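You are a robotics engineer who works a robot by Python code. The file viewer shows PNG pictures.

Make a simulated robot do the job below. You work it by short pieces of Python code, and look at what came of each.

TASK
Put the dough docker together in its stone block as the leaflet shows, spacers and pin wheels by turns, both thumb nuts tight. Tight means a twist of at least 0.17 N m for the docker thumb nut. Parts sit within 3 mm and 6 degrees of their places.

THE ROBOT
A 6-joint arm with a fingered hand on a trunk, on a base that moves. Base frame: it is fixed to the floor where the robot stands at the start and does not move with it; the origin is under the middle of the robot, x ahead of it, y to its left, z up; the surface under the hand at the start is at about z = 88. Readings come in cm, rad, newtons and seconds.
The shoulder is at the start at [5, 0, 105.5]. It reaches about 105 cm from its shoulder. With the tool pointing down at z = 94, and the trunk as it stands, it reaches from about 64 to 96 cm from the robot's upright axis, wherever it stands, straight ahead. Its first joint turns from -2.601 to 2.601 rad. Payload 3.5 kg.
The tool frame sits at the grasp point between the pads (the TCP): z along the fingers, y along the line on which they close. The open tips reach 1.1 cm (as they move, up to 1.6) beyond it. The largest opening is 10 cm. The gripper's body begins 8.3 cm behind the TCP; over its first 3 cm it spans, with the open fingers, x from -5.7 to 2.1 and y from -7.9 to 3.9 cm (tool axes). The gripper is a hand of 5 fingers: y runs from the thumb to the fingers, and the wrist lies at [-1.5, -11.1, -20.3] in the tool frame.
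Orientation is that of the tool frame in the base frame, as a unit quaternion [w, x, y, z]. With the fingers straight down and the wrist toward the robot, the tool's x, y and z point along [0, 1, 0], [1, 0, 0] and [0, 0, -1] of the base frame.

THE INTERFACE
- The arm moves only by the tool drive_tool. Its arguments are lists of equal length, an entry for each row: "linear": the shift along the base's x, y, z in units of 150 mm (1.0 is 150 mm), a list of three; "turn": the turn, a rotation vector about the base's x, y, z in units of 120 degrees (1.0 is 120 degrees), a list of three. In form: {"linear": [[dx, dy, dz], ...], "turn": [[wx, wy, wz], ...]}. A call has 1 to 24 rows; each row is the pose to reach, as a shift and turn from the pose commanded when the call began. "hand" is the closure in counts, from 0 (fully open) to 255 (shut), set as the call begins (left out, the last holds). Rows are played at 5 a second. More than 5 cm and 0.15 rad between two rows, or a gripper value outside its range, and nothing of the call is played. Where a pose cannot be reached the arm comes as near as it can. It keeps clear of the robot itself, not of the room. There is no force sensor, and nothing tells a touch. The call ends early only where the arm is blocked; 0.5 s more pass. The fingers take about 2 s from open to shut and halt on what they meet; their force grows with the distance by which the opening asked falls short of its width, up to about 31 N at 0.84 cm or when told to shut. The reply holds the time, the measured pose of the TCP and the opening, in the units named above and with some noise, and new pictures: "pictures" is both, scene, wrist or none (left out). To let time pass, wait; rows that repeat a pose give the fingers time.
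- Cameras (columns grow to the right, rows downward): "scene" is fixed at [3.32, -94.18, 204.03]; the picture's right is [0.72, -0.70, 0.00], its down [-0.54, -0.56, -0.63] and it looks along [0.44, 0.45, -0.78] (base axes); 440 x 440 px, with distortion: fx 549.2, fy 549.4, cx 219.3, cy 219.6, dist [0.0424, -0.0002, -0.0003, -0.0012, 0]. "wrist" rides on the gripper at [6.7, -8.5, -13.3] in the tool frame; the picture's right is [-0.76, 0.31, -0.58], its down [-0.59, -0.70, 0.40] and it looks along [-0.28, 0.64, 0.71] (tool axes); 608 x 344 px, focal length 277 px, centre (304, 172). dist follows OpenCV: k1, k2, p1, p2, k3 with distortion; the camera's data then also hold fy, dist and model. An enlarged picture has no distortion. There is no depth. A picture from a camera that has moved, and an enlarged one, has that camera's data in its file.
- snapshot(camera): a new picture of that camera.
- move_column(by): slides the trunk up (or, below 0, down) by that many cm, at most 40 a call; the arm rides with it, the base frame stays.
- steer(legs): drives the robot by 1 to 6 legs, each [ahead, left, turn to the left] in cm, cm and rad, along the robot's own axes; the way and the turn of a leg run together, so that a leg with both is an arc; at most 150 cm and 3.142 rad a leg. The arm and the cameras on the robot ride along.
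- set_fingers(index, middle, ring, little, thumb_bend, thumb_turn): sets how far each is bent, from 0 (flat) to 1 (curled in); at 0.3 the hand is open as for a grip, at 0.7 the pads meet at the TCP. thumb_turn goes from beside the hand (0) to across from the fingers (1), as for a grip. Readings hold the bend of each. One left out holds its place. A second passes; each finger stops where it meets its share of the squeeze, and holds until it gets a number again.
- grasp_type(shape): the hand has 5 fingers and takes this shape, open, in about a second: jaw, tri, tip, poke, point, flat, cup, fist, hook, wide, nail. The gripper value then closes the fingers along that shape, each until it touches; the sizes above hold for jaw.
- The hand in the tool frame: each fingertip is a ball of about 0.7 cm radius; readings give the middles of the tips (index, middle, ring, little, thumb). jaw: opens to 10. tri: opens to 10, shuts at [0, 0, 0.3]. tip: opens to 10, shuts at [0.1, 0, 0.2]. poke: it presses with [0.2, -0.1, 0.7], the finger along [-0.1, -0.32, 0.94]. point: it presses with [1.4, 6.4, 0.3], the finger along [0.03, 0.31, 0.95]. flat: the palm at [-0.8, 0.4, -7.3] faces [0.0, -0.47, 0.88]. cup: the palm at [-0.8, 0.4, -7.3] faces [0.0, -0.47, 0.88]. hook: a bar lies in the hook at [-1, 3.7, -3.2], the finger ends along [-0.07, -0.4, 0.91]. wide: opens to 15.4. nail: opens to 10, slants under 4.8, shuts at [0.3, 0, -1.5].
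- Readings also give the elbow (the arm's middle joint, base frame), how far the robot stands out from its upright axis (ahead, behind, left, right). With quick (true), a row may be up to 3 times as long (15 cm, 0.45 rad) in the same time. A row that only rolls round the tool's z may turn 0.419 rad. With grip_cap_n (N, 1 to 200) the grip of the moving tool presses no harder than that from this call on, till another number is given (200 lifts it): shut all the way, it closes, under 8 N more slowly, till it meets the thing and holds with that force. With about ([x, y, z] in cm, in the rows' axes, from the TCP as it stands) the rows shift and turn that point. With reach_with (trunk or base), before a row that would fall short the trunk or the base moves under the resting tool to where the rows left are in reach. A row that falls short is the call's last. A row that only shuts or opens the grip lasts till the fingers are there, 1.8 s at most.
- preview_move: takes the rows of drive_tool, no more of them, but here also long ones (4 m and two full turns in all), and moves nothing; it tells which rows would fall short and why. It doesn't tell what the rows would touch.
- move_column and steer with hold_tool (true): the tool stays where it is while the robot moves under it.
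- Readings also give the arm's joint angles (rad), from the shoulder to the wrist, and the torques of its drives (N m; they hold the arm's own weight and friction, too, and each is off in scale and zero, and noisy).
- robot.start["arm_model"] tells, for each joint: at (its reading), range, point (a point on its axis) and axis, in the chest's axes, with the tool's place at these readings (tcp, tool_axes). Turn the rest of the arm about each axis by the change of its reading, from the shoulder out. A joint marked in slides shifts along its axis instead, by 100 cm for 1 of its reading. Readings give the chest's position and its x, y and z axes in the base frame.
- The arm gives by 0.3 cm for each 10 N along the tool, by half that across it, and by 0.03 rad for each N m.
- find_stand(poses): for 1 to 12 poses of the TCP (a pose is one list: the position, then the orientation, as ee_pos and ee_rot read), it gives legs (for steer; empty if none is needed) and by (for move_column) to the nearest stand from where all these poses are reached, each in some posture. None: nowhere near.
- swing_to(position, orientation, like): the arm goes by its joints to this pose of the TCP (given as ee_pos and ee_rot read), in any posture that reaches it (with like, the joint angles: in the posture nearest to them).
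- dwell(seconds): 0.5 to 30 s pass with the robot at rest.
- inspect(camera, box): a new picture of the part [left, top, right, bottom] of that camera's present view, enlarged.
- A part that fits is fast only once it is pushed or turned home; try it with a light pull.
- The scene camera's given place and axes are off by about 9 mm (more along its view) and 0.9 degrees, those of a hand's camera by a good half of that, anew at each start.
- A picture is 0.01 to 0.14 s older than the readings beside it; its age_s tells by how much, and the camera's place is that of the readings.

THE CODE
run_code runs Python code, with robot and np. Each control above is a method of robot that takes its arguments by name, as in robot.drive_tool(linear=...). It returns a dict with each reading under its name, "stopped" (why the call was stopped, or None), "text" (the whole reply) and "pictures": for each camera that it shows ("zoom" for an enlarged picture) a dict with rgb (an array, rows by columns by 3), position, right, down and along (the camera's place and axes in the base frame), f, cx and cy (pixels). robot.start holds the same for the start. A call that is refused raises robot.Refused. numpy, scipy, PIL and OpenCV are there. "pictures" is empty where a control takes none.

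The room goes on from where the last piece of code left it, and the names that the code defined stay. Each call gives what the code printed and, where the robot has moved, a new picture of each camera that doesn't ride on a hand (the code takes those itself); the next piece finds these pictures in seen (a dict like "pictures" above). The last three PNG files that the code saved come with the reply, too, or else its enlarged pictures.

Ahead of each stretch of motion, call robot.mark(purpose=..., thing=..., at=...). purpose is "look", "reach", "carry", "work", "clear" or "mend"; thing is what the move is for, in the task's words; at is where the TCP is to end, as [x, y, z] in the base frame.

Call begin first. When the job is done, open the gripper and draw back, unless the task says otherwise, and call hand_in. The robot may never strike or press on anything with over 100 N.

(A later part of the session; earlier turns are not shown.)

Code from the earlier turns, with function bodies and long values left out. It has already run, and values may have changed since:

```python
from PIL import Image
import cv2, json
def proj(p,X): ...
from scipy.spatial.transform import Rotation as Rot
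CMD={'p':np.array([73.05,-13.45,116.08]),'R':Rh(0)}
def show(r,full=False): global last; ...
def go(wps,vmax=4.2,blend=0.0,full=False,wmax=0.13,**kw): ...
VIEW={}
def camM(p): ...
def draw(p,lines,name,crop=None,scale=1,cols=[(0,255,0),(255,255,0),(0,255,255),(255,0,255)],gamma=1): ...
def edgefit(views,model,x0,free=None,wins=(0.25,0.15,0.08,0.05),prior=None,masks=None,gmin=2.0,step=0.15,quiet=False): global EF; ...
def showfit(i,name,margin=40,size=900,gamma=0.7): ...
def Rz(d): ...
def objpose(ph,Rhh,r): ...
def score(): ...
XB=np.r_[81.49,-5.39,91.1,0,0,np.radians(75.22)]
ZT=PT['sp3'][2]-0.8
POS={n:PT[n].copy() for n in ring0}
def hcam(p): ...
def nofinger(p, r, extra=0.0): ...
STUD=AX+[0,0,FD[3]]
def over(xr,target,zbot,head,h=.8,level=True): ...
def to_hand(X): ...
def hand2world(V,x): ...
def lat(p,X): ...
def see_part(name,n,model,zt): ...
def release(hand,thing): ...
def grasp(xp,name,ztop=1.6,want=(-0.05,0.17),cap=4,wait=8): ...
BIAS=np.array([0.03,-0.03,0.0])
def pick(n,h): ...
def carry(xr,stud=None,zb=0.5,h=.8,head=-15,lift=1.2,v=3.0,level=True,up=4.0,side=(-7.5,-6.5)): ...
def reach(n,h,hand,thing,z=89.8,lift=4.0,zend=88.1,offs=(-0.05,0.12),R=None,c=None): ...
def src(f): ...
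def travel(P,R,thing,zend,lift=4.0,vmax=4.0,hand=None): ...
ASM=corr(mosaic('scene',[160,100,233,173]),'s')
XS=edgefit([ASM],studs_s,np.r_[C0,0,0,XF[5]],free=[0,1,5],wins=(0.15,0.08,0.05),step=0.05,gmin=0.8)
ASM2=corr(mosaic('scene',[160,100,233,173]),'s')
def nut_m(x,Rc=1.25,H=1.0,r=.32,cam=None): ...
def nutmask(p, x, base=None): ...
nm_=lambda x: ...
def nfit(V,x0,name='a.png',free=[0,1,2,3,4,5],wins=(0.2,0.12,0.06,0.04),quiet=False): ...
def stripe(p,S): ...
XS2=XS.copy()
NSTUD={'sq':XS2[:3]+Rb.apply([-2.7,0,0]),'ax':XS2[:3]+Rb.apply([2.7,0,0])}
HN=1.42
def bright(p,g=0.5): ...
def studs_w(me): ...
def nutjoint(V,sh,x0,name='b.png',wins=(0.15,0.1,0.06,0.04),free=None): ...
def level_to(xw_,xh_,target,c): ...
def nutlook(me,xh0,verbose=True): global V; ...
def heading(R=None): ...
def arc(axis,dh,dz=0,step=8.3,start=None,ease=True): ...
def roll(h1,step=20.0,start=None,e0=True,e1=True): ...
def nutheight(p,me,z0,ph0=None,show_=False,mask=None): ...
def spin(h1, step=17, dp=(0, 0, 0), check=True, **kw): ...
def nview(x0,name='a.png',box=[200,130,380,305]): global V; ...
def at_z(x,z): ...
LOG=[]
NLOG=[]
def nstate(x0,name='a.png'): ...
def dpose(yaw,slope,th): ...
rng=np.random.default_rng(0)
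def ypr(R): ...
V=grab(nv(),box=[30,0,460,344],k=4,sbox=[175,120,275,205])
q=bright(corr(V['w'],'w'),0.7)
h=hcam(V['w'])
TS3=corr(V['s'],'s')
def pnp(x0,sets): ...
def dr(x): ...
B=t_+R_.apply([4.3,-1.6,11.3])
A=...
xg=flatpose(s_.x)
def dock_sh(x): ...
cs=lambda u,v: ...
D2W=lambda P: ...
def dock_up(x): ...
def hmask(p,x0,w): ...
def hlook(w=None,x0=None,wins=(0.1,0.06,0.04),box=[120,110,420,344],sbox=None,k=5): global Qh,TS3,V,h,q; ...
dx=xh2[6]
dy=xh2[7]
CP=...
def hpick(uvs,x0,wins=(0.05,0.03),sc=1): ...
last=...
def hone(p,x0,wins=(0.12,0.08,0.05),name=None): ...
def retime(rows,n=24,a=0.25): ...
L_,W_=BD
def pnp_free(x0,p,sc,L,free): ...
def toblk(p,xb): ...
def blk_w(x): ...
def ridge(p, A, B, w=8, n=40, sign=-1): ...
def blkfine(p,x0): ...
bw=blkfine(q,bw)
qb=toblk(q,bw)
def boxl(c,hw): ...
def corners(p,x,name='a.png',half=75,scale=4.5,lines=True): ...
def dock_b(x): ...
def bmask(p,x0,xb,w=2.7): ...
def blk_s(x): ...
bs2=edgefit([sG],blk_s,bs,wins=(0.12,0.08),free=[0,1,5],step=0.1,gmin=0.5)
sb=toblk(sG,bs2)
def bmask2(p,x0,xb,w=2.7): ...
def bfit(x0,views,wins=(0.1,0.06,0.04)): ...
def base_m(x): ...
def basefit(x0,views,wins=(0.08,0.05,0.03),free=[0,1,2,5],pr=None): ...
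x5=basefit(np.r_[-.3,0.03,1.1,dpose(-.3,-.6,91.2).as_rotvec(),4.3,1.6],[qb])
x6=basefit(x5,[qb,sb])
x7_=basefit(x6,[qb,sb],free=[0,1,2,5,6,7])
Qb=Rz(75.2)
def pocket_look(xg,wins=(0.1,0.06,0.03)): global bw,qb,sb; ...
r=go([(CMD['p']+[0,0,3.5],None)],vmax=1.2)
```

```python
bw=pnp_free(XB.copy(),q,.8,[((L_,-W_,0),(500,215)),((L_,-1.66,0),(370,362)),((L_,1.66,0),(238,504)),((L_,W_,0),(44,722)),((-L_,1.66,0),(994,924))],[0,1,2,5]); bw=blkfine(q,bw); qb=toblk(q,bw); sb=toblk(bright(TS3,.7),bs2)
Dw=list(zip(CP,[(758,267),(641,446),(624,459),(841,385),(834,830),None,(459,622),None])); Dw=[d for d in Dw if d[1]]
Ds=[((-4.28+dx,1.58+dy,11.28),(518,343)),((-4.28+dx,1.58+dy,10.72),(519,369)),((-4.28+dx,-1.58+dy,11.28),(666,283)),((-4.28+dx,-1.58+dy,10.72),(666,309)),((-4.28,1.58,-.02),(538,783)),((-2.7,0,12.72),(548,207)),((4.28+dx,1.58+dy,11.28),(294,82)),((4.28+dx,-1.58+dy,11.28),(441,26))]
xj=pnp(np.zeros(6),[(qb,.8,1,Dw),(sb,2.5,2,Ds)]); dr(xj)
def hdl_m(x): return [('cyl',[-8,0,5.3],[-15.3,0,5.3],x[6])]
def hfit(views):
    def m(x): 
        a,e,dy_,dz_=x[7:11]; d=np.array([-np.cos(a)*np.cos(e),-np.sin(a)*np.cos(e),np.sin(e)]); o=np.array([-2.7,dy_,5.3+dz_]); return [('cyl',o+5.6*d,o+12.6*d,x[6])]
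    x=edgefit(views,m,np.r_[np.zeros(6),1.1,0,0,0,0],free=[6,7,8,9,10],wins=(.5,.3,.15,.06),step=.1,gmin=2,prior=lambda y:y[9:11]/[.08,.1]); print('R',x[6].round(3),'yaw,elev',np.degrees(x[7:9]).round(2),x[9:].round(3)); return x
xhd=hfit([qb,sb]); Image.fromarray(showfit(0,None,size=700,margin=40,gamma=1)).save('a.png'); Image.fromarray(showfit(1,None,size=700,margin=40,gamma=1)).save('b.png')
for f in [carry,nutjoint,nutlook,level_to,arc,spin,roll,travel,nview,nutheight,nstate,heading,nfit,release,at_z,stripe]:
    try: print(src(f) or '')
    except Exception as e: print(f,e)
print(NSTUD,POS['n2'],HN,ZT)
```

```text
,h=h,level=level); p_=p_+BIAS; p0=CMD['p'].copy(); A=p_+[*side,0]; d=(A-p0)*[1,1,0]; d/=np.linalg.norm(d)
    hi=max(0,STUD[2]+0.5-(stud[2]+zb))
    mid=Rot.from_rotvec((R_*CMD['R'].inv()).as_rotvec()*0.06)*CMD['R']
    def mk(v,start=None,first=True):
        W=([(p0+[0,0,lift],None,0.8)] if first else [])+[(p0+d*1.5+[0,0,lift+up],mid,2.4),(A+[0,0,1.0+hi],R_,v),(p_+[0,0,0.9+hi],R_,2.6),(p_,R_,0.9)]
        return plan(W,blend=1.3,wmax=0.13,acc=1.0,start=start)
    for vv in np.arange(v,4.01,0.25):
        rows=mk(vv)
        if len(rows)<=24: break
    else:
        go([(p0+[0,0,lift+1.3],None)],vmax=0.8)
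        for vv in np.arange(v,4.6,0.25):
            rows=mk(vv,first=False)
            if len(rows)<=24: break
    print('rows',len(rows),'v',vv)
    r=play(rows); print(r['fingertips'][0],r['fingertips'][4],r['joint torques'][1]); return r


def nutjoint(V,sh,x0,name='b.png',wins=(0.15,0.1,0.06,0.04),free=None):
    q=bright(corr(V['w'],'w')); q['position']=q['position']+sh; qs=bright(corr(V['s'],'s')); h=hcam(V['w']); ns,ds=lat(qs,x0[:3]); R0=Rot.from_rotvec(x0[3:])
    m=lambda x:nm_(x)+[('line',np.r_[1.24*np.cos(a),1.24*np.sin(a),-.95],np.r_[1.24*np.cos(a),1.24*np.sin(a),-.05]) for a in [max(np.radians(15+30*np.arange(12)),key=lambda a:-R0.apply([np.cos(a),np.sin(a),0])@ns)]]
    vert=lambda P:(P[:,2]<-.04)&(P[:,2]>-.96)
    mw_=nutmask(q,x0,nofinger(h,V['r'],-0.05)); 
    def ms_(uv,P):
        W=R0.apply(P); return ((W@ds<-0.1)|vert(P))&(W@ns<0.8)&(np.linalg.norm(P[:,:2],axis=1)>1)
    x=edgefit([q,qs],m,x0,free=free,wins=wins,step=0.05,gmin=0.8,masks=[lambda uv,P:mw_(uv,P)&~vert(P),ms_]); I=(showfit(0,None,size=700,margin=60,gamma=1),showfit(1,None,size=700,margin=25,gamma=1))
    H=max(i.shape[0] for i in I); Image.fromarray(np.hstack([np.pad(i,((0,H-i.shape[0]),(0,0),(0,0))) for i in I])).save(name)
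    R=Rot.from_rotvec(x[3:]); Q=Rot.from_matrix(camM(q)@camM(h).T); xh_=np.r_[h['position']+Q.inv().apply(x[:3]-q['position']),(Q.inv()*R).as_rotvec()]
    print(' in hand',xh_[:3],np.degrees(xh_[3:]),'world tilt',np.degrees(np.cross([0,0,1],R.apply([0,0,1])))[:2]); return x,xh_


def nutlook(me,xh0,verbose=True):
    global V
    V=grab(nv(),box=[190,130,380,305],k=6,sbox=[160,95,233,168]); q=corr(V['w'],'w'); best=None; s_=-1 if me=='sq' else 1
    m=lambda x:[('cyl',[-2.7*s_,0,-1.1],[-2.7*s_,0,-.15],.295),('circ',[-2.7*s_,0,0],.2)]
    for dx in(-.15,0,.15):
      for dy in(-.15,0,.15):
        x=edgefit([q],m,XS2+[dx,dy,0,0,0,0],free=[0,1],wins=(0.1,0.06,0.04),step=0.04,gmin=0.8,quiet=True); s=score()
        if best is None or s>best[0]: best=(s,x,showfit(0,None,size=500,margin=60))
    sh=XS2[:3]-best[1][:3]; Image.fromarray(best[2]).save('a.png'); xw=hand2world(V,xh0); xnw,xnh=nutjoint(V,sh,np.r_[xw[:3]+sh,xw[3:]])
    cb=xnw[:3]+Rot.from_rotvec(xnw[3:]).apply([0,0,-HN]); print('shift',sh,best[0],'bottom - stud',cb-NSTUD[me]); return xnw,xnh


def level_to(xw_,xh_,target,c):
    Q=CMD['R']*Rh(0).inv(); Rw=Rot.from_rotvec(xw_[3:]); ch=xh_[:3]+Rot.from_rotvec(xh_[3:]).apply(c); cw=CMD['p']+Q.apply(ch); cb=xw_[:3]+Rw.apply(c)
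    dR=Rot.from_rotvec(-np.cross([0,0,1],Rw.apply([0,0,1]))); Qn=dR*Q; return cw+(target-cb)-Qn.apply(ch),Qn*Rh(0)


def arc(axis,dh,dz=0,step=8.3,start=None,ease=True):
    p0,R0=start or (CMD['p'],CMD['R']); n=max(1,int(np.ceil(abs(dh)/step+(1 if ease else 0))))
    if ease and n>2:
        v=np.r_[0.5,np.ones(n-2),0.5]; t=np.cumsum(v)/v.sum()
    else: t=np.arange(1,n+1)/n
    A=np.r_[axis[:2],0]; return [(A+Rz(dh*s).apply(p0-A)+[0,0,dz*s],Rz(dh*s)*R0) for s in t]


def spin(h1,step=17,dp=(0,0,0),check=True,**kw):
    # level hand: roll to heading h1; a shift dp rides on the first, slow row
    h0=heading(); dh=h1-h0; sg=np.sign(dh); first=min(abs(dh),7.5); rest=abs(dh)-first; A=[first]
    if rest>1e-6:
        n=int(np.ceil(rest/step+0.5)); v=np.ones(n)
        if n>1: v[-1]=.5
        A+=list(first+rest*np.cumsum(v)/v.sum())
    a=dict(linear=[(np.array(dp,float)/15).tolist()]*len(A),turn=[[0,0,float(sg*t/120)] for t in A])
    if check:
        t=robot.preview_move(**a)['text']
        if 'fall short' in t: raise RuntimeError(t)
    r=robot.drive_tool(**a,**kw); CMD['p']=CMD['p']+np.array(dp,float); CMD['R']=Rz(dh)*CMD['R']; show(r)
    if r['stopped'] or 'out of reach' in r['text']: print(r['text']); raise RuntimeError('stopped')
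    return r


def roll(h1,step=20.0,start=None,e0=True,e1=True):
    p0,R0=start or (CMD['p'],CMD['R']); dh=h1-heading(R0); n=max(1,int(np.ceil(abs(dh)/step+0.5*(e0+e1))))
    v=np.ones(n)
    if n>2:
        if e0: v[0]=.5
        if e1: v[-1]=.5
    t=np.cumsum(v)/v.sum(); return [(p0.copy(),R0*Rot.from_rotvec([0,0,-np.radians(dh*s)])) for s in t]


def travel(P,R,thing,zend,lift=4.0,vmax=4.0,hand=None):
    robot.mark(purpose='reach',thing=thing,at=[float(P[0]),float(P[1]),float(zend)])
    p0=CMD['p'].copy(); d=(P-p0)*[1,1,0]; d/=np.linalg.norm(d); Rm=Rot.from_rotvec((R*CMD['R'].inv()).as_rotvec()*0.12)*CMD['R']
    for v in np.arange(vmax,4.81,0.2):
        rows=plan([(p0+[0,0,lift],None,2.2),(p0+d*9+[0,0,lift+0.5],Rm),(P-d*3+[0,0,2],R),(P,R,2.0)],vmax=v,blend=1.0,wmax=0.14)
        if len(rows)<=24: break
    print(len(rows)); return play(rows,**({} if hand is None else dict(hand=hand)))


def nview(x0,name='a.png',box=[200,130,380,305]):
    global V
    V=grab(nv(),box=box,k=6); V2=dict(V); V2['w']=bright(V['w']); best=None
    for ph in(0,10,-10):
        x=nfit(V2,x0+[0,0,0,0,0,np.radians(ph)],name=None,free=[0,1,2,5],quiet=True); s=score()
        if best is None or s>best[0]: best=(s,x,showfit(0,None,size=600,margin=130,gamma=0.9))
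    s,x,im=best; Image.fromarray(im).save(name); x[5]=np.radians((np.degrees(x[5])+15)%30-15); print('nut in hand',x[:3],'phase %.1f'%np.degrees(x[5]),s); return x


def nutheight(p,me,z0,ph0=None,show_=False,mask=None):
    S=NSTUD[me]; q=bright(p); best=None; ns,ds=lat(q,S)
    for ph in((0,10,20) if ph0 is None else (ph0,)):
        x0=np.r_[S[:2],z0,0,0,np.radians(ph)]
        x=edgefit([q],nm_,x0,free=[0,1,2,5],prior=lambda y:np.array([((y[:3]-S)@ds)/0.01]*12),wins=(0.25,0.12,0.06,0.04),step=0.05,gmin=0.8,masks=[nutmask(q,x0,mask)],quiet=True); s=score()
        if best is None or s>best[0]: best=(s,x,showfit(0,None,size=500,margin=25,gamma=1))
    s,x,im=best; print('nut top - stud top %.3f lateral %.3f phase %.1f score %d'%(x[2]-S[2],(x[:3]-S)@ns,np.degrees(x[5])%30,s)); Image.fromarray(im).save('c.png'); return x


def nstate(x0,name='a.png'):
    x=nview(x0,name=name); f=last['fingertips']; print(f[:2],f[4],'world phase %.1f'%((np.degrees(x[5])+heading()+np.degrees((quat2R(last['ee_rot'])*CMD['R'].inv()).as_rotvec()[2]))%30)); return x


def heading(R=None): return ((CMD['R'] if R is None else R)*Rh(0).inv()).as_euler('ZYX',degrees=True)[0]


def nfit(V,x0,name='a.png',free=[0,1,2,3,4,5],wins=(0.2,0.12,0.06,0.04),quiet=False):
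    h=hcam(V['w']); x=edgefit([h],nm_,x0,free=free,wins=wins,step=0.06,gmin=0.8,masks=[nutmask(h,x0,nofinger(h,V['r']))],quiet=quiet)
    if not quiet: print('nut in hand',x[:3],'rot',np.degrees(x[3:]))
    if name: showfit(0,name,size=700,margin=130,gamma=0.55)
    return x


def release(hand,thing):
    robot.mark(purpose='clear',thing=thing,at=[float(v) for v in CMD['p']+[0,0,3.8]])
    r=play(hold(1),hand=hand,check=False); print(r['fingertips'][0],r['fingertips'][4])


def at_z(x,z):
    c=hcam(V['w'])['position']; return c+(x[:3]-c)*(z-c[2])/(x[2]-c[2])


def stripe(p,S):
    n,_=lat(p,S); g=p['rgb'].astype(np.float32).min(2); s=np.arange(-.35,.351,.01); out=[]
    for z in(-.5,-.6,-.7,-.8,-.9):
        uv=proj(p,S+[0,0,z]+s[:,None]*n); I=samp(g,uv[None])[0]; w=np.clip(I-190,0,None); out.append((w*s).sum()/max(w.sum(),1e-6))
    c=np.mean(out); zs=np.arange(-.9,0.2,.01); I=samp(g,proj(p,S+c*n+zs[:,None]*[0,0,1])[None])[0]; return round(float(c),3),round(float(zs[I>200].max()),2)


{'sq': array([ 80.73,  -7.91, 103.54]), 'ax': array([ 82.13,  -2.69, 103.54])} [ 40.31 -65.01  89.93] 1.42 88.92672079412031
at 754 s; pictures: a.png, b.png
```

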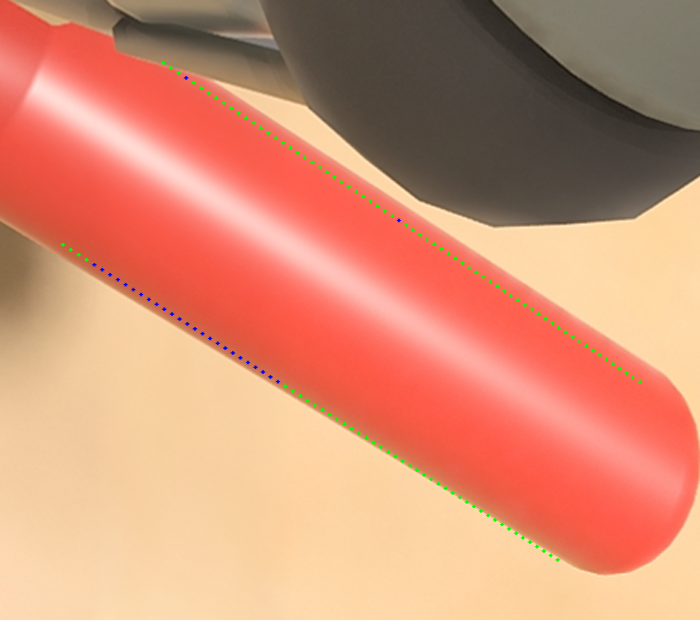

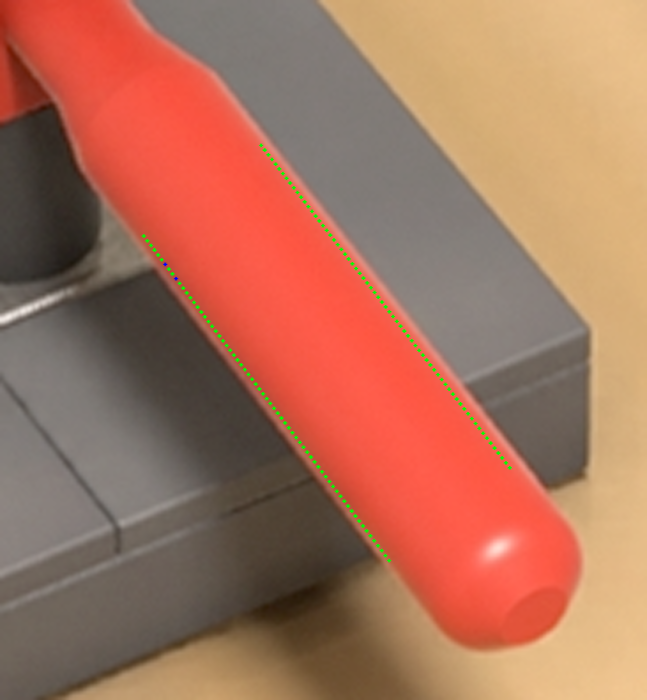

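```python
print(bw[:3].round(2)); dr(xj); print('handle R',xhd[6].round(3),'yaw,elev',np.degrees(xhd[7:9]).round(2),xhd[9:].round(3))
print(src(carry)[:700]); print(XS,XS2,BIAS,STUD)
print(type(ASM),ASM['rgb'].shape if isinstance(ASM,dict) else None, ASM2['rgb'].shape if isinstance(ASM2,dict) else None)
def warp(src_,dst):
    H,W=dst['rgb'].shape[:2]; K=lambda p:np.array([[p['f'],0,p['cx']],[0,p['f'],p['cy']],[0,0,1]]); M=K(dst)@camM(dst).T@camM(src_)@np.linalg.inv(K(src_)); return cv2.warpPerspective(src_['rgb'],M,(W,H),flags=cv2.INTER_CUBIC)
A=warp(ASM2,TS3); B=TS3['rgb']; Image.fromarray(cv2.resize(np.hstack([A,B,np.clip(np.abs(A.astype(int)-B)*2,0,255).astype(np.uint8)]),None,fx=1.3,fy=1.3,interpolation=cv2.INTER_CUBIC)).save('a.png')
```

```text
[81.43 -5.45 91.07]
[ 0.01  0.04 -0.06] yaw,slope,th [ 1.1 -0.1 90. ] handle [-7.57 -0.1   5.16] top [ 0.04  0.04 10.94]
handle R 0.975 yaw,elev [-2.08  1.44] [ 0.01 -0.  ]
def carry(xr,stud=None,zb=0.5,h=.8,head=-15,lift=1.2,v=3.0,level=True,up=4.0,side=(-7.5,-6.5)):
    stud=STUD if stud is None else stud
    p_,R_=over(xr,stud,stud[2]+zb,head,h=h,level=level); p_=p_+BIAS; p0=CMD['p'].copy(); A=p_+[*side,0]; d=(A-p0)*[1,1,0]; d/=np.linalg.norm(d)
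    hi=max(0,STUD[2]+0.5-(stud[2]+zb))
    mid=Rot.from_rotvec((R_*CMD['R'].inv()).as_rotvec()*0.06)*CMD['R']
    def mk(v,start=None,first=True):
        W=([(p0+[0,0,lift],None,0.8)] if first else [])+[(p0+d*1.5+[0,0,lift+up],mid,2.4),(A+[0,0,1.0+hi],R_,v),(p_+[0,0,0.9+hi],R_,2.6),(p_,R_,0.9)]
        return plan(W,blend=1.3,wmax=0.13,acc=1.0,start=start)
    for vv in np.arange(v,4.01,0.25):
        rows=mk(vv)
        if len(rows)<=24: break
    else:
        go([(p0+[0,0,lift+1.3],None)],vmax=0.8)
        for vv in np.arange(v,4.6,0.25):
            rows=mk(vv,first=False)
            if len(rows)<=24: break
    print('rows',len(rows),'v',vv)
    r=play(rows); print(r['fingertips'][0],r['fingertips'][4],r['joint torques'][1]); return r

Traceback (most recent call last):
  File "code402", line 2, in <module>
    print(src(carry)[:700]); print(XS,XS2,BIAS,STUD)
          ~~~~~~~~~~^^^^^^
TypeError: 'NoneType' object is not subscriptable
at 754 s; pictures: none, as the robot has not moved
```

```python
print(XS,XS2,BIAS,STUD); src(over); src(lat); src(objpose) 
def warp(src_,dst):
    H,W=dst['rgb'].shape[:2]; K=lambda p:np.array([[p['f'],0,p['cx']],[0,p['f'],p['cy']],[0,0,1]]); M=K(dst)@camM(dst).T@camM(src_)@np.linalg.inv(K(src_)); return cv2.warpPerspective(src_['rgb'],M,(W,H),flags=cv2.INTER_CUBIC)
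print(list(ASM.keys()),list(ASM2.keys()))
A=warp(ASM2,TS3); B=TS3['rgb']; Image.fromarray(cv2.resize(np.hstack([A,B,np.clip(np.abs(A.astype(int)-B)*2,0,255).astype(np.uint8)]),None,fx=1.3,fy=1.3,interpolation=cv2.INTER_CUBIC)).save('a.png')
# earlier nut-1 pick for reference
idx=[i for i,l in enumerate(LOG) if l[2].get('shape')=='nail']; 
for i in idx[-32:]: l=LOG[i]; print(i,l[2]['clock'],l[0].round(2),round(heading(l[1]),1),l[2]['gripper_width'],l[2]['joint torques'][1],l[2]['fingertips'][0],l[2]['fingertips'][4])
```

```text
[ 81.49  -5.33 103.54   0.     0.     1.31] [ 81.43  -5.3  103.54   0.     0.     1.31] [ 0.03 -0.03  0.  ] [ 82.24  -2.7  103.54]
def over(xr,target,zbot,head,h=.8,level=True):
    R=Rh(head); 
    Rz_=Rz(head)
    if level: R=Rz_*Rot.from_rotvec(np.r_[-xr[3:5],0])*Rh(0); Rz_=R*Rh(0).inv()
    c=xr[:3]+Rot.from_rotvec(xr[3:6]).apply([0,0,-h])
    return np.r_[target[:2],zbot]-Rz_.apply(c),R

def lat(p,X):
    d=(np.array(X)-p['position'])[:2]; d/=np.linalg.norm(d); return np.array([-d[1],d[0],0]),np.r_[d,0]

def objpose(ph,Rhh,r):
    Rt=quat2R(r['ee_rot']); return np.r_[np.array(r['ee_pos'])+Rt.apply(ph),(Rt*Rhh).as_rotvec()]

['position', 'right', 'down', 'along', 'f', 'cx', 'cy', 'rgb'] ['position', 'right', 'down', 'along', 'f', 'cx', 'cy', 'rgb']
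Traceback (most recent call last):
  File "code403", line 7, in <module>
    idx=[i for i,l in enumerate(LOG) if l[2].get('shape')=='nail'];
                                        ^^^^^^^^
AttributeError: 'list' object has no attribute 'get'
at 754 s; pictures: a.png
```

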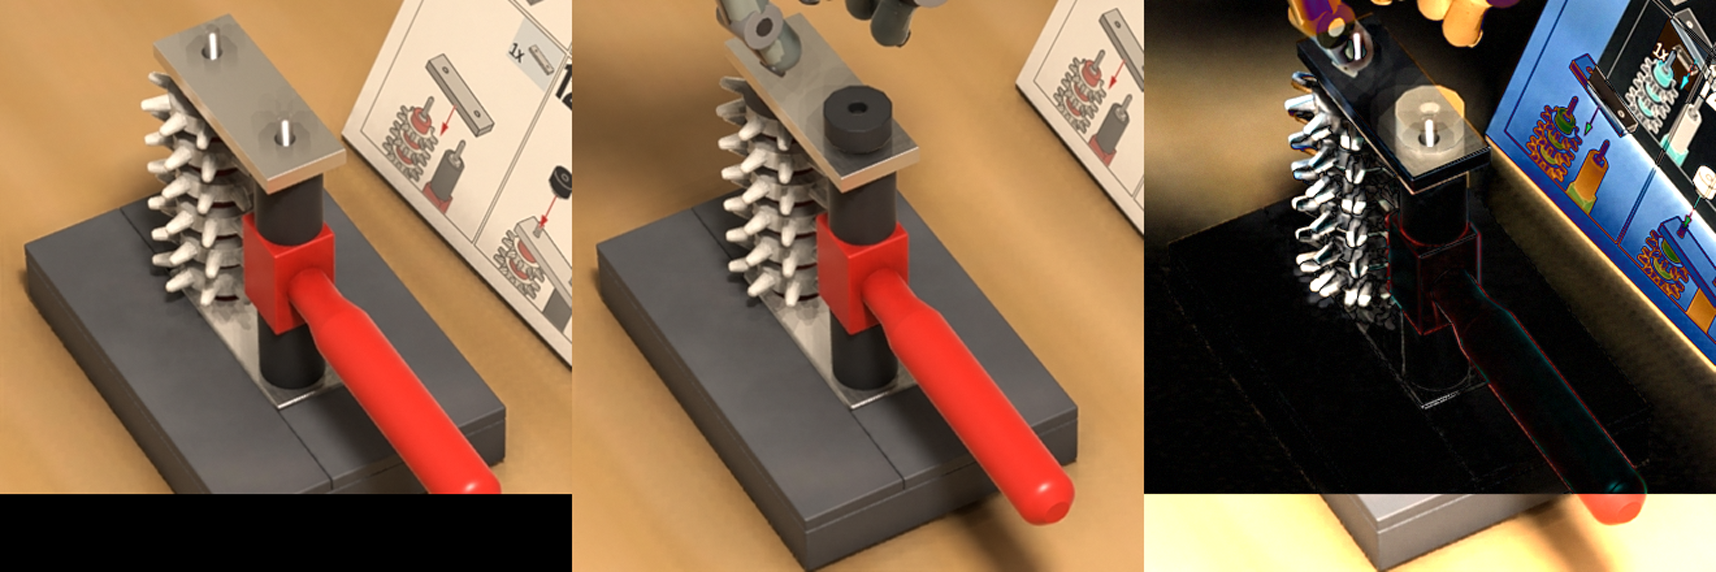

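```python
idx=[i for i,l in enumerate(LOG) if len(l)>2 and isinstance(l[2],dict) and l[2].get('shape')=='nail' and l[2]['clock']<520]
for i in idx[-34:]: l=LOG[i]; print(i,l[2]['clock'],l[0].round(2),round(heading(l[1]),1),np.degrees(np.cross([0,0,-1],l[1].apply([0,0,1])))[:2].round(1),l[2]['gripper_width'],l[2]['joint torques'][1],l[2]['fingertips'][0],l[2]['fingertips'][4])
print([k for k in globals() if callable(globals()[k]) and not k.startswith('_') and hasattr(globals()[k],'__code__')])
```

```text
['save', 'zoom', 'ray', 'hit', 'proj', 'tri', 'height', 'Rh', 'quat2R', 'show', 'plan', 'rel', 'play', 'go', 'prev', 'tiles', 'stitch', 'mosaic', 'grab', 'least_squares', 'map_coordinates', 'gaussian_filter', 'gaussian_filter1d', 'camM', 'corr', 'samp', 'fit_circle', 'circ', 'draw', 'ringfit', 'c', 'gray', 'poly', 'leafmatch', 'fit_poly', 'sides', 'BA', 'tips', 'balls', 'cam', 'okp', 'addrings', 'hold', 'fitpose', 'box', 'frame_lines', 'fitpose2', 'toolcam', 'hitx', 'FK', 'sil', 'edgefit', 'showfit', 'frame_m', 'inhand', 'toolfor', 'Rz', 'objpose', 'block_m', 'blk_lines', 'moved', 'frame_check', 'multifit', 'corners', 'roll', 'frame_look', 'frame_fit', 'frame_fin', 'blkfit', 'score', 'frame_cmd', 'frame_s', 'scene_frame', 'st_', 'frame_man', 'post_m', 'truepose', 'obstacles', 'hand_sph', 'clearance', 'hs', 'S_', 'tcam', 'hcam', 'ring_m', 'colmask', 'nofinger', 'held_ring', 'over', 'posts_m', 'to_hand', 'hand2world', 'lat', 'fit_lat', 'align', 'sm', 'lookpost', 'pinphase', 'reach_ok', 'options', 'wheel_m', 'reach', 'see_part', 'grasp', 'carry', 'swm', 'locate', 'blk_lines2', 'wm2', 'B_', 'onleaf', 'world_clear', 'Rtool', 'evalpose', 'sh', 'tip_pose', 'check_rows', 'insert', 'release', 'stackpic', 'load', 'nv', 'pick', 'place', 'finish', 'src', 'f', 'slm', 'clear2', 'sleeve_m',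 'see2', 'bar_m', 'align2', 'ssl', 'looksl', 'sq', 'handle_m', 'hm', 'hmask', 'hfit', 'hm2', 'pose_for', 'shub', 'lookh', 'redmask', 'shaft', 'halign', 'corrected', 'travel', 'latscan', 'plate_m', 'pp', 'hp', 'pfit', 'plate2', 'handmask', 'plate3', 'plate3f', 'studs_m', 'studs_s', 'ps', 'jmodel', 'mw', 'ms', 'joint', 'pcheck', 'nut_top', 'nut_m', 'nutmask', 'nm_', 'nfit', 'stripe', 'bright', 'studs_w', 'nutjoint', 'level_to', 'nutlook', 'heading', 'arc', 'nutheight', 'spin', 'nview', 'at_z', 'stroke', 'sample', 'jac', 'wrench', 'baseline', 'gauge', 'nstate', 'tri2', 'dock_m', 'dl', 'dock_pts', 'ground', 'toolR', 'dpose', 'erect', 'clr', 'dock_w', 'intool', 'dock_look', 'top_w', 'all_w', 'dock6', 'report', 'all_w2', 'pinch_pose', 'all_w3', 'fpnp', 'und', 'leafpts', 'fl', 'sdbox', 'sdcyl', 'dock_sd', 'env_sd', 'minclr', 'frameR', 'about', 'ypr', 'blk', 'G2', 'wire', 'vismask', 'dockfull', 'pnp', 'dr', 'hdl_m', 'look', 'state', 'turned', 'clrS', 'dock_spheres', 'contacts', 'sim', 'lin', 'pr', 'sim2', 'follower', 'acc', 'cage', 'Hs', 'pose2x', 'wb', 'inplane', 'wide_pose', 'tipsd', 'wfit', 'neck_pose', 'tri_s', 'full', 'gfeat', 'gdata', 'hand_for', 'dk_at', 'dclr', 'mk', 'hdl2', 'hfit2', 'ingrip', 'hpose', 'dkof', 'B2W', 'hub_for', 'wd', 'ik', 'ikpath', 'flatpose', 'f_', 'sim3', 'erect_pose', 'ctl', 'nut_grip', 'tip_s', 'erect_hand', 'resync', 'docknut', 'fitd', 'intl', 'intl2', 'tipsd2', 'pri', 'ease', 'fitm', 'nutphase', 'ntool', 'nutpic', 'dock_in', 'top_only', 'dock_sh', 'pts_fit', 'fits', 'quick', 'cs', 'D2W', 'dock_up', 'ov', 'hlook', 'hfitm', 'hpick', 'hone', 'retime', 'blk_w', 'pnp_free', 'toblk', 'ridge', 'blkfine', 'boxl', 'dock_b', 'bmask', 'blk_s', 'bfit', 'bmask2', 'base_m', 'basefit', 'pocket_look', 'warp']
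at 754 s; pictures: none, as the robot has not moved
```

```python
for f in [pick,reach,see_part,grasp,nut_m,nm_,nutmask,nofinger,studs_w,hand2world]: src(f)
G=[(i,l) for i,l in enumerate(LOG) if len(l)>2 and isinstance(l[2],dict)]
j=[i for i,l in G if np.linalg.norm(l[0][:2]-POS['n1'][:2])<2 and l[0][2]<92]; print(j,POS['n1'])
for i,l in G:
    if j[0]-3<=i<=j[-1]+22: print(i,l[2]['clock'],l[0].round(2),round(heading(l[1]),1),np.degrees(np.cross([0,0,-1],l[1].apply([0,0,1])))[:2].round(1),l[2].get('shape'),l[2]['gripper_width'],l[2]['joint torques'][1],l[2]['fingertips'][0],l[2]['fingertips'][4])
```

```text
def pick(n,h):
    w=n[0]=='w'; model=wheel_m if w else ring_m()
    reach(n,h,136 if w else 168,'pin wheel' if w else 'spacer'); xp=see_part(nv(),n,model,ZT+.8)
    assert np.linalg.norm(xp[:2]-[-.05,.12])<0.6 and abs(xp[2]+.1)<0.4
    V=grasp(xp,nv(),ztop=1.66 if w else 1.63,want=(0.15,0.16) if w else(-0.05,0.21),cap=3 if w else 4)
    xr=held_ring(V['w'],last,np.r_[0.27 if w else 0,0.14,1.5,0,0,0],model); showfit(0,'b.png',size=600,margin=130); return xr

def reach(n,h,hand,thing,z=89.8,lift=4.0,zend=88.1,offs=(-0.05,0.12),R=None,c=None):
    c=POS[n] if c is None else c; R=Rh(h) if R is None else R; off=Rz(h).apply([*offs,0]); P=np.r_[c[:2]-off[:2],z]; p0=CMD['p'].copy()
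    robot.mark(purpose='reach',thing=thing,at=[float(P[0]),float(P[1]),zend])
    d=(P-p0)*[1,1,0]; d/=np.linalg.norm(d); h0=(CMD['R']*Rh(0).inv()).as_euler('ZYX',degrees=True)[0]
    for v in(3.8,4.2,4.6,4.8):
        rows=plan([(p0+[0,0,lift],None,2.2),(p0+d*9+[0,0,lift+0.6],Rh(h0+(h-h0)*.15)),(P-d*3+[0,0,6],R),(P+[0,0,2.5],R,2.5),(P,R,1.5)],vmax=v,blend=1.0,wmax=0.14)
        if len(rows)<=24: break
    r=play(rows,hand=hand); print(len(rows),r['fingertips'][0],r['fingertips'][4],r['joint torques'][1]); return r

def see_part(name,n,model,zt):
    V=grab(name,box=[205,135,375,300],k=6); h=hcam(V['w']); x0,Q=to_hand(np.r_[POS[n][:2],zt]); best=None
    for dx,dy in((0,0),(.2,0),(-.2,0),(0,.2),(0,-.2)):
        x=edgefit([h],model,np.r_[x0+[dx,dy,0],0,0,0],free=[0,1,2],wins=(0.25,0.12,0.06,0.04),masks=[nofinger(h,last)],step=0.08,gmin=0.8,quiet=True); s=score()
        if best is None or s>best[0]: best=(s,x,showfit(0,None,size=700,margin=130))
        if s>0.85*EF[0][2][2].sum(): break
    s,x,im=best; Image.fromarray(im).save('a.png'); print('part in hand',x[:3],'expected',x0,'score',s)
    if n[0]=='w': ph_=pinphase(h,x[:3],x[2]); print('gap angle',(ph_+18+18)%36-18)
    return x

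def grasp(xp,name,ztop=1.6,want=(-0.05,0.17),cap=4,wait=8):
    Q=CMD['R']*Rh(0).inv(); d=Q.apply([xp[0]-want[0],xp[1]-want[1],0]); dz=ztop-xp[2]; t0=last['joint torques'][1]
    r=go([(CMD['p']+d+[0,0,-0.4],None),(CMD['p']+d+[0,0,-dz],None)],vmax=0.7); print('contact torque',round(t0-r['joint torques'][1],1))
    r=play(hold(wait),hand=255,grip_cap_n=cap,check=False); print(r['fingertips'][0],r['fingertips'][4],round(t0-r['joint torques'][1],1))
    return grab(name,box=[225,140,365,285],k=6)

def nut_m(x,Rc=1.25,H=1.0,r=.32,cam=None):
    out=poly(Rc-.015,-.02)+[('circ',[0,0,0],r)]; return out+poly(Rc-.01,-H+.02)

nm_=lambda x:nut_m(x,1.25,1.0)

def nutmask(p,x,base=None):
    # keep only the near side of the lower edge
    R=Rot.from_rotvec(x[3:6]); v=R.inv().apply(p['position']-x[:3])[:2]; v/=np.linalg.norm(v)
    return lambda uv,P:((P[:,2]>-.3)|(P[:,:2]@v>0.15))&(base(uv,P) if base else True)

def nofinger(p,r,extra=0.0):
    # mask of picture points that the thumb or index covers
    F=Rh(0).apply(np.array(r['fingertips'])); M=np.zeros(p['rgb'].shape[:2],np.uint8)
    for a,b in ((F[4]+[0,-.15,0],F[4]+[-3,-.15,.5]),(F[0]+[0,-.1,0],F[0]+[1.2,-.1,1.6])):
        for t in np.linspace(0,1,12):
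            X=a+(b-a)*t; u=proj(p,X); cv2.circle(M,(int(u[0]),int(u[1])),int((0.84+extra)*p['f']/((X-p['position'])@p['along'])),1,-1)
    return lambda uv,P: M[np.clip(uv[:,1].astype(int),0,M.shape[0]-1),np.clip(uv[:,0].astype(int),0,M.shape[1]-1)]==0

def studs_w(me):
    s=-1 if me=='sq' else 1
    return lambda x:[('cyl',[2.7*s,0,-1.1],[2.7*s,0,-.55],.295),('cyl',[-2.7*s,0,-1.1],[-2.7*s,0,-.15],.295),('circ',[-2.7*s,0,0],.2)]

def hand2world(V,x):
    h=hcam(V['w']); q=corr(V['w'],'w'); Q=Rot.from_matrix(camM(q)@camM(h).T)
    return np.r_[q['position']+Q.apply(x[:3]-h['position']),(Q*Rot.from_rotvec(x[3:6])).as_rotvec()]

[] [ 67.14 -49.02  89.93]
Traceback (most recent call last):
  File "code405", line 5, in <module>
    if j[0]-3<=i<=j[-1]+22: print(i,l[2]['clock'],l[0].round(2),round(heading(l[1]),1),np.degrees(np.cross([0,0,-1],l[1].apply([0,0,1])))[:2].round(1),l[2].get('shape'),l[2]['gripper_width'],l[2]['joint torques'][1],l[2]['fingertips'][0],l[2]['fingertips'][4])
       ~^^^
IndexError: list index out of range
at 754 s; pictures: none, as the robot has not moved
```

```python
K_=list(VIEW); j=[i for i,k in enumerate(K_) if 'cmd' in VIEW[k] and np.linalg.norm(VIEW[k]['cmd'][0][:2]-POS['n1'][:2])<2 and VIEW[k]['cmd'][0][2]<92]
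for k in K_[j[0]:j[-1]+16]:
    v=VIEW[k]; r_=v['r']; l=v['cmd']; print(k,r_['clock'],l[0].round(2),(np.array(r_['ee_pos'])-l[0]).round(2),round(heading(l[1]),1),np.degrees(np.cross([0,0,-1],l[1].apply([0,0,1])))[:2].round(1),r_.get('shape'),r_['gripper_width'],r_['joint torques'][1],r_['fingertips'][0],r_['fingertips'][4])
print(NLOG[:3]); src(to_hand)
```

```text
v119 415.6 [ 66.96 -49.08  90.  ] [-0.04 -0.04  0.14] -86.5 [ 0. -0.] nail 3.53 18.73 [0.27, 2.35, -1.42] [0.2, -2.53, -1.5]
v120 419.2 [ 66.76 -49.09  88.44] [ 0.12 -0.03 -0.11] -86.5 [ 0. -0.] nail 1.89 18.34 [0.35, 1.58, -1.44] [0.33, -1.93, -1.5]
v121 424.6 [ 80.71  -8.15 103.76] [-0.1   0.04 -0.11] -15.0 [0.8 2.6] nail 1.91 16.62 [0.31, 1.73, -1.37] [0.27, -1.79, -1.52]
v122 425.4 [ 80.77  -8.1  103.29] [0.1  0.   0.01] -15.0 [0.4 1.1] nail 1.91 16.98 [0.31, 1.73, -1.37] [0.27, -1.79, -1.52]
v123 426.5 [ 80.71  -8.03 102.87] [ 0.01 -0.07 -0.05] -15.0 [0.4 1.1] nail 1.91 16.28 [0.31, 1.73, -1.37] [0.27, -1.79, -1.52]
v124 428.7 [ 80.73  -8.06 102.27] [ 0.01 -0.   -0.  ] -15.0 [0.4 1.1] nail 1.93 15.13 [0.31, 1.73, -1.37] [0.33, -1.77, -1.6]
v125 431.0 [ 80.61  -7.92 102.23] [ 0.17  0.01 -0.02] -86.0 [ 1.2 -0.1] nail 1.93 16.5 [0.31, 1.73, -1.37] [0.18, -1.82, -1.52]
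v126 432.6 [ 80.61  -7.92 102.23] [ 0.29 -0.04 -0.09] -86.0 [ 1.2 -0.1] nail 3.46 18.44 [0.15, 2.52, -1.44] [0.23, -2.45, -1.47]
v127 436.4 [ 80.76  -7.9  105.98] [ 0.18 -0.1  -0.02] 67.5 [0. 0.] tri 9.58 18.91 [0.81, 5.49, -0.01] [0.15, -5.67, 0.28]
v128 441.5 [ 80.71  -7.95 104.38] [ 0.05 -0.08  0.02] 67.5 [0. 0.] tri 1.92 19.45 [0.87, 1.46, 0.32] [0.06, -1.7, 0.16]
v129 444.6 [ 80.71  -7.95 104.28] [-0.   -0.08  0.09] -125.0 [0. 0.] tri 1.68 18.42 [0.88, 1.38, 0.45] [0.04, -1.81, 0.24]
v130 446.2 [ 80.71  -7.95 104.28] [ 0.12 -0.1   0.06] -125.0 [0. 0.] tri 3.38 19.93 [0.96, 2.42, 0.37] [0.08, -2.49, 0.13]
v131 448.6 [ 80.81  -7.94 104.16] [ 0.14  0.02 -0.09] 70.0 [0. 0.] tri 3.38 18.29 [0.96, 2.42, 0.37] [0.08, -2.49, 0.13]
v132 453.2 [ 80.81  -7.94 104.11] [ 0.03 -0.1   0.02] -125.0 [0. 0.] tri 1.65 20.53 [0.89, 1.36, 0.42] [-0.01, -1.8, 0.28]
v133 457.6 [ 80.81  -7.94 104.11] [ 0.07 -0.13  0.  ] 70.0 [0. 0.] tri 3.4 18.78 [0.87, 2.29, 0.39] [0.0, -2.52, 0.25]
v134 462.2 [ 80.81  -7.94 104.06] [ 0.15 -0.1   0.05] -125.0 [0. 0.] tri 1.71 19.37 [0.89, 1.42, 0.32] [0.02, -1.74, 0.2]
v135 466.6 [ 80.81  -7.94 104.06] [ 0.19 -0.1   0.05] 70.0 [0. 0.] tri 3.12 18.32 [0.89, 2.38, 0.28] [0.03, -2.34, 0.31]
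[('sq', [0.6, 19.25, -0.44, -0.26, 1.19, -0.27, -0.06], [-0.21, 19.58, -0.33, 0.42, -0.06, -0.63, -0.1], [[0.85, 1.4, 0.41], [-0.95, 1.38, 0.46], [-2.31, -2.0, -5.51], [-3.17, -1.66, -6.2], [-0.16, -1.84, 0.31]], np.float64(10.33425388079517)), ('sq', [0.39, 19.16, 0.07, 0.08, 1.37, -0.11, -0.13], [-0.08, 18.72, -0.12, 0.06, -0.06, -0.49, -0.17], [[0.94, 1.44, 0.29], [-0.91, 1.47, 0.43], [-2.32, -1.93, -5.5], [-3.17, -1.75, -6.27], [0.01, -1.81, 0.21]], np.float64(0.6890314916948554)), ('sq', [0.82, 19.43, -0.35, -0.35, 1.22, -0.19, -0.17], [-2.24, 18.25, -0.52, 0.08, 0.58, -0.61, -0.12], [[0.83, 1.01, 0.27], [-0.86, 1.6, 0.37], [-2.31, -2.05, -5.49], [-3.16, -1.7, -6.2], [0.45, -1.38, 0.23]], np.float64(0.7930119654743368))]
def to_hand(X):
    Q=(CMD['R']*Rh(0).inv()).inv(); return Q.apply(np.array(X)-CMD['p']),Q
at 754 s; pictures: none, as the robot has not moved
```

```python
robot.mark(purpose='reach',thing='second thumb nut',at=[40.3,-65.0,88.4])
old=last; r=robot.steer(legs=[[10.4,0.2,0]],hold_tool=True); show(r); print(r['robot x, y, heading'],r['chest position'],r['joint angles'])
r=robot.grasp_type(shape='nail'); show(r); print(r['robot x, y, heading'],r['chest position'],r['fingertips'])
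```

```text
t 756.8 pos [81.31, -6.07, 106.45] err [0.01 0.08 0.08] rot(deg) [-0.73  0.01 -0.19] w 2.11 stopped None
[-0.24, -0.27, 0.0] [0.18, 0.25, 120.8] [0.073, 1.663, 0.0, 0.176, -0.141, -1.028, 0.215]
t 757.7 pos [81.32, -6.07, 106.43] err [0.02 0.08 0.06] rot(deg) [-0.73  0.01 -0.19] w 9.85 stopped None
[-0.26, -0.27, 0.0] [0.17, 0.25, 120.8] [[0.3, 5.44, -0.03], [-0.93, -0.99, -2.91], [-2.36, -1.73, -4.13], [-3.32, -1.53, -4.8], [0.03, -5.66, 0.27]]
at 758 s; pictures: scene
```

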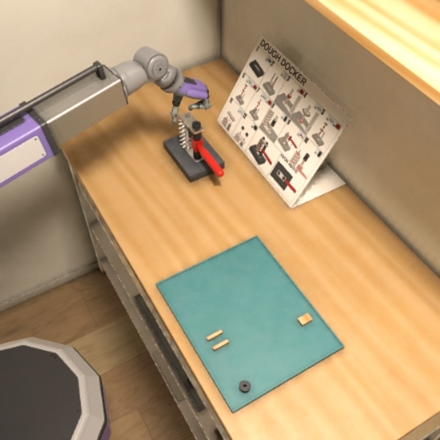

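```python
CMD['p']=CMD['p']+[0,0.08,0.03]
hlook(box=[60,120,400,344],k=6,sbox=[160,95,233,168]); VREF=V
bw=pnp_free(XB.copy(),q,.8,[((L_,-W_,0),(500,215)),((L_,-1.66,0),(370,362)),((L_,1.66,0),(238,504)),((L_,W_,0),(44,722)),((-L_,1.66,0),(994,924))],[0,1,2,5]); bw=blkfine(q,bw)
def top_m(x):
    # origin: axle stud top; plate offset x[6:8], plate yaw is the pose's
    c=[-2.7+x[6],x[7],-1.46]
    return [('box',c,[4.3,1.6,.3],.06),('circ',[0,0,0],.2),('cyl',[0,0,-1.0],[0,0,-.2],.295)]
def topmask(p,x0,w,shape='tri'):
    R=Rot.from_rotvec(x0[3:6]); hh=hcam(V['w']); nf=nofinger(hh,V['r'],0.1)
    return lambda uv,P: nf(uv,P)&(P[:,0]>-3.8)
best=None
for k in range(8):
    x0=np.r_[NSTUD['ax']+np.r_[rng.normal(0,.1,2),0]*(k>0),0,0,np.radians(75.9),.08,.02]
    x=edgefit([q],top_m,x0,free=[0,1,2,5,6,7],wins=(0.15,.08,.04),step=.05,gmin=1,masks=[topmask(q,x0,0)],quiet=True,prior=lambda y:np.array([(y[2]-103.54)/.004])); s=score()
    if best is None or s>best[0]: best=(s,x,showfit(0,None,size=900,margin=80,gamma=1))
s,XT,im=best; print(s,XT[:3].round(3),np.degrees(XT[5]),XT[6:].round(3)); Image.fromarray(im).save('a.png'); draw(bright(TS3,.8),[],'b.png',scale=2)
```

```text
res [ 2.   0.5 -2.9  1.4  2.6 -0.2 -1.7 -0.6  0.4 -1. ]
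block [81.685, -5.355, 90.845] [ 0.   -0.39 75.32] [(0.02, 0.85), (-0.32, 0.33), (2.03, 0.1), (-0.03, 4.55)]
332 [ 82.19  -2.72 103.85] 76.36853995163543 [0.07 0.07]
at 758 s; pictures: a.png, b.png
```

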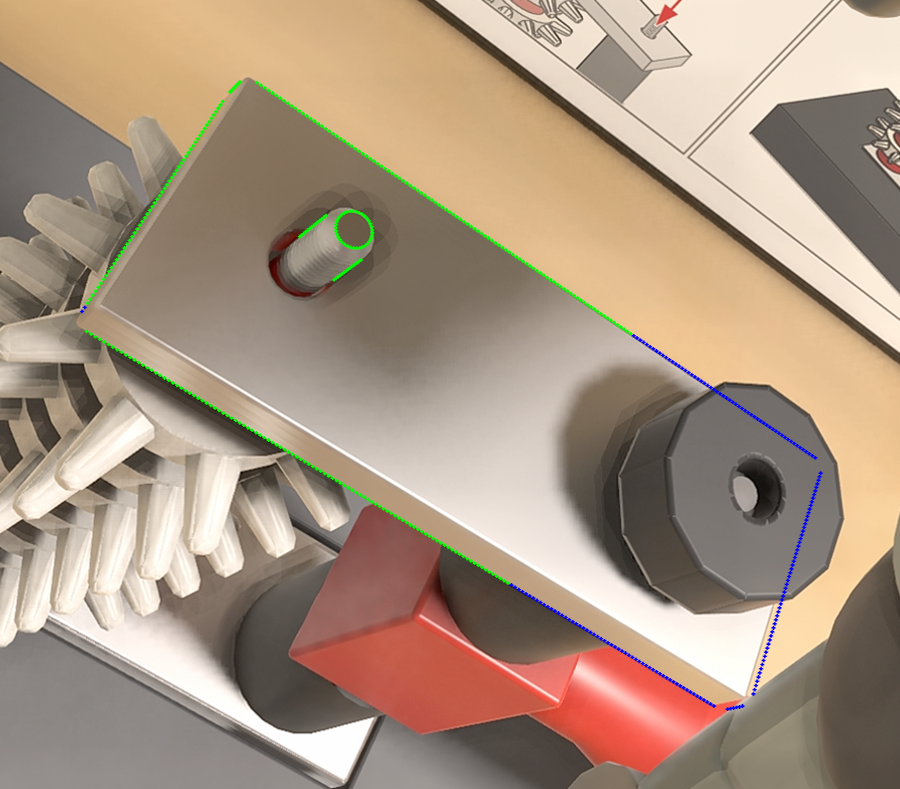

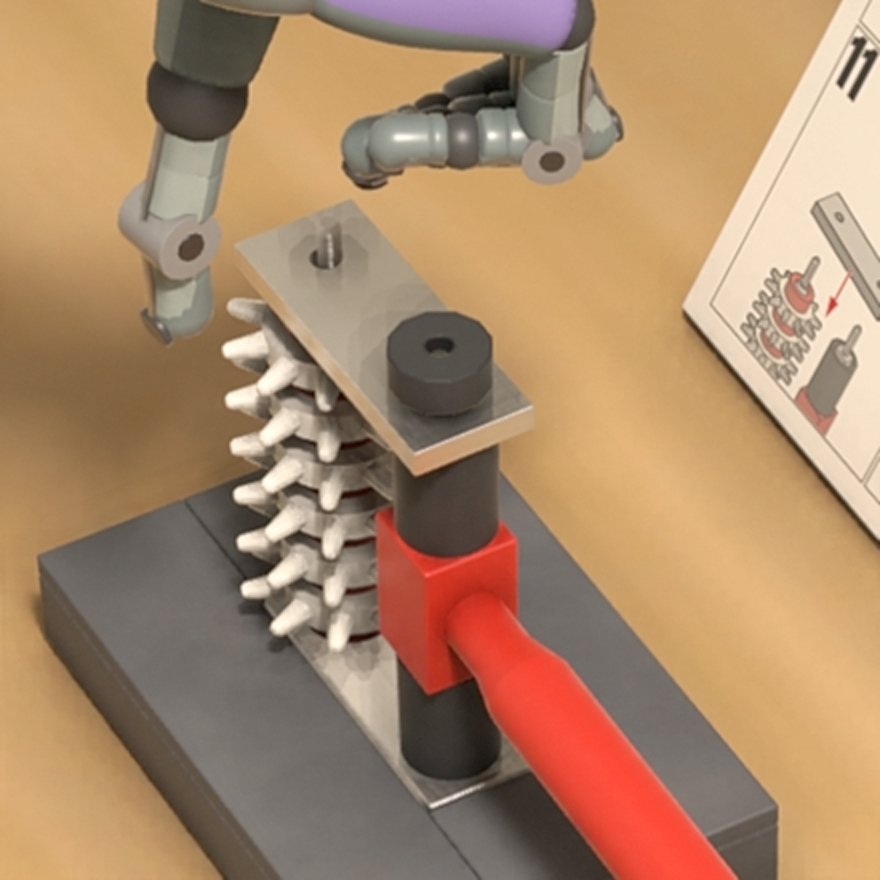

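```python
def top_m(x):
    c=[-2.7+x[6],x[7],-1.46]
    return [('box',c,[4.3,x[8],.3],.04),('circ',[0,0,0],.2),('cyl',[0,0,-1.0],[0,0,-.2],.295)]
c_=np.array(q['position']); x0=np.r_[c_+(XT[:3]-c_)*(103.54-c_[2])/(XT[2]-c_[2]),XT[3:],1.62]
XT=edgefit([q],top_m,x0,free=[0,1,5,6,7,8],wins=(.08,.04),step=.05,gmin=1,masks=[topmask(q,x0,0)]); print(XT[:3].round(3),np.degrees(XT[5]),XT[6:].round(3))
xn1=edgefit([q],nm_,np.r_[NSTUD['sq']+[.2,0,.3],0,0,np.radians(25)],free=[0,1,5],wins=(.25,.12,.06,.04),step=.05,gmin=.8,masks=[nutmask(q,np.r_[NSTUD['sq'],0,0,0])]); print(xn1[:3].round(3),np.degrees(xn1[5])%30); showfit(0,'a.png',size=500,margin=50,gamma=1)
xs=nutheight(TS3,'sq',103.85)
sG=bright(TS3,.8); ns,ds=lat(sG,NSTUD['ax'])
A=warp(ASM2,TS3); u=proj(TS3,NSTUD['ax']); cr=[int(u[0])-30,int(u[1])-25,int(u[0])+30,int(u[1])+35]
T2=dict(TS3); T2['rgb']=A; a_=np.linspace(0,2*np.pi,30); Ls=[NSTUD['ax']+np.c_[.3*np.cos(a_),.3*np.sin(a_),0*a_+z_] for z_ in(0,-1.16)]
Image.fromarray(np.hstack([draw(T2,Ls,None,crop=cr,scale=9),draw(TS3,Ls,None,crop=cr,scale=9)])).save('b.png')
```

```text
edges [65] inl 1.0 med 0.001 sd None
[ 82.33  -2.82 103.54] 88.66947952860038 [82.47  0.77  2.31]
edges [257] inl 0.75 med 0.02 sd [0.003, 0.003, 0.013]
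[ 80.97  -8.08 103.84] 21.160307816939223
nut top - stud top 0.306 lateral -0.071 phase 12.5 score 127
at 758 s; pictures: a.png, c.png, b.png
```

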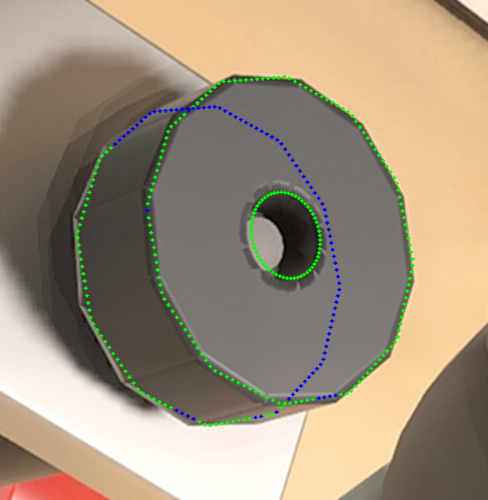

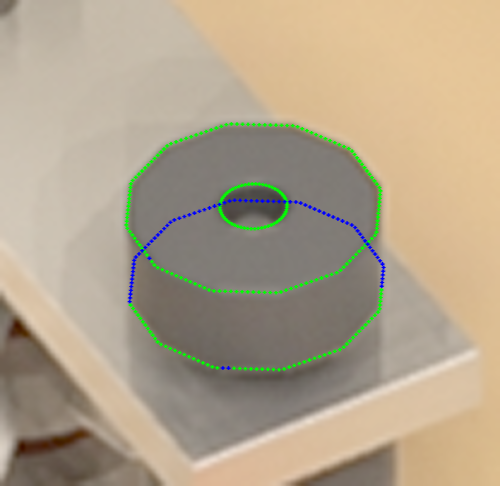

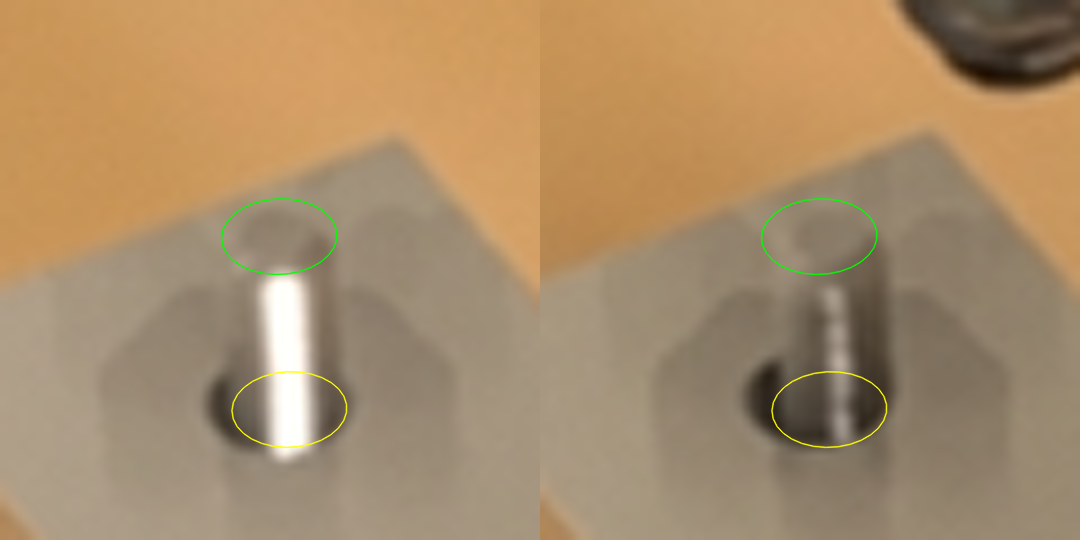

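```python
NSTUD0={k:v.copy() for k,v in NSTUD.items()}; NSTUD={k:v-0.06*ns for k,v in NSTUD0.items()}; print(NSTUD,ns)
Xa=np.array([82.19,-2.72,103.85]); x0=np.r_[c_+(Xa-c_)*(103.54-c_[2])/(Xa[2]-c_[2]),0,0,np.radians(76.3),.1,.07,1.62]
def top_m(x):
    cx,cy,w=-2.7+x[6],x[7],x[8]
    return [('line',[cx+4.3,cy-1.3,-1.72],[cx+4.3,cy+1.4,-1.72]),('line',[cx+4.1,cy-w,-1.17],[cx-1.5,cy-w,-1.17]),('line',[cx+4.1,cy+w,-1.74],[cx-1.5,cy+w,-1.74]),('circ',[0,0,0],.2),('cyl',[0,0,-1.0],[0,0,-.2],.295)]
XT=edgefit([q],top_m,x0,free=[0,1,5,6,7,8],wins=(.08,.04),step=.05,gmin=1,masks=[topmask(q,x0,0)],prior=lambda y:(y[6:]-[.1,.05,1.6])/.1); print(XT[:3].round(3),np.degrees(XT[5]),XT[6:].round(3)); showfit(0,'a.png',size=800,margin=60,gamma=1)
def nutw(p,x0,name='b.png',free=[0,1,2,5],mask=None):
    best=None
    for ph in(0,10,20):
        xs=np.r_[x0[:5],np.radians(ph)]; x=edgefit([p],nm_,xs,free=free,wins=(.2,.1,.06,.04),step=.05,gmin=.8,masks=[nutmask(p,xs,mask)],quiet=True); s=score()
        if best is None or s>best[0]: best=(s,x,showfit(0,None,size=500,margin=50,gamma=1))
    Image.fromarray(best[2]).save(name); print(best[0],best[1][:3].round(2),'phase %.1f'%(np.degrees(best[1][5])%30)); return best[1]
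xn1=nutw(q,xn1)
```

```text
{'sq': array([ 80.78,  -7.95, 103.54]), 'ax': array([ 82.17,  -2.73, 103.54])} [-0.76  0.65  0.  ]
edges [337] inl 1.0 med 0.001 sd [0.004, 0.003, 0.001, 0.004, 0.005, 0.001]
[ 82.33  -2.82 103.54] 76.37426157481372 [0.1  0.09 1.62]
193 [ 80.83  -7.85 104.16] phase 14.8
at 758 s; pictures: a.png, b.png
```

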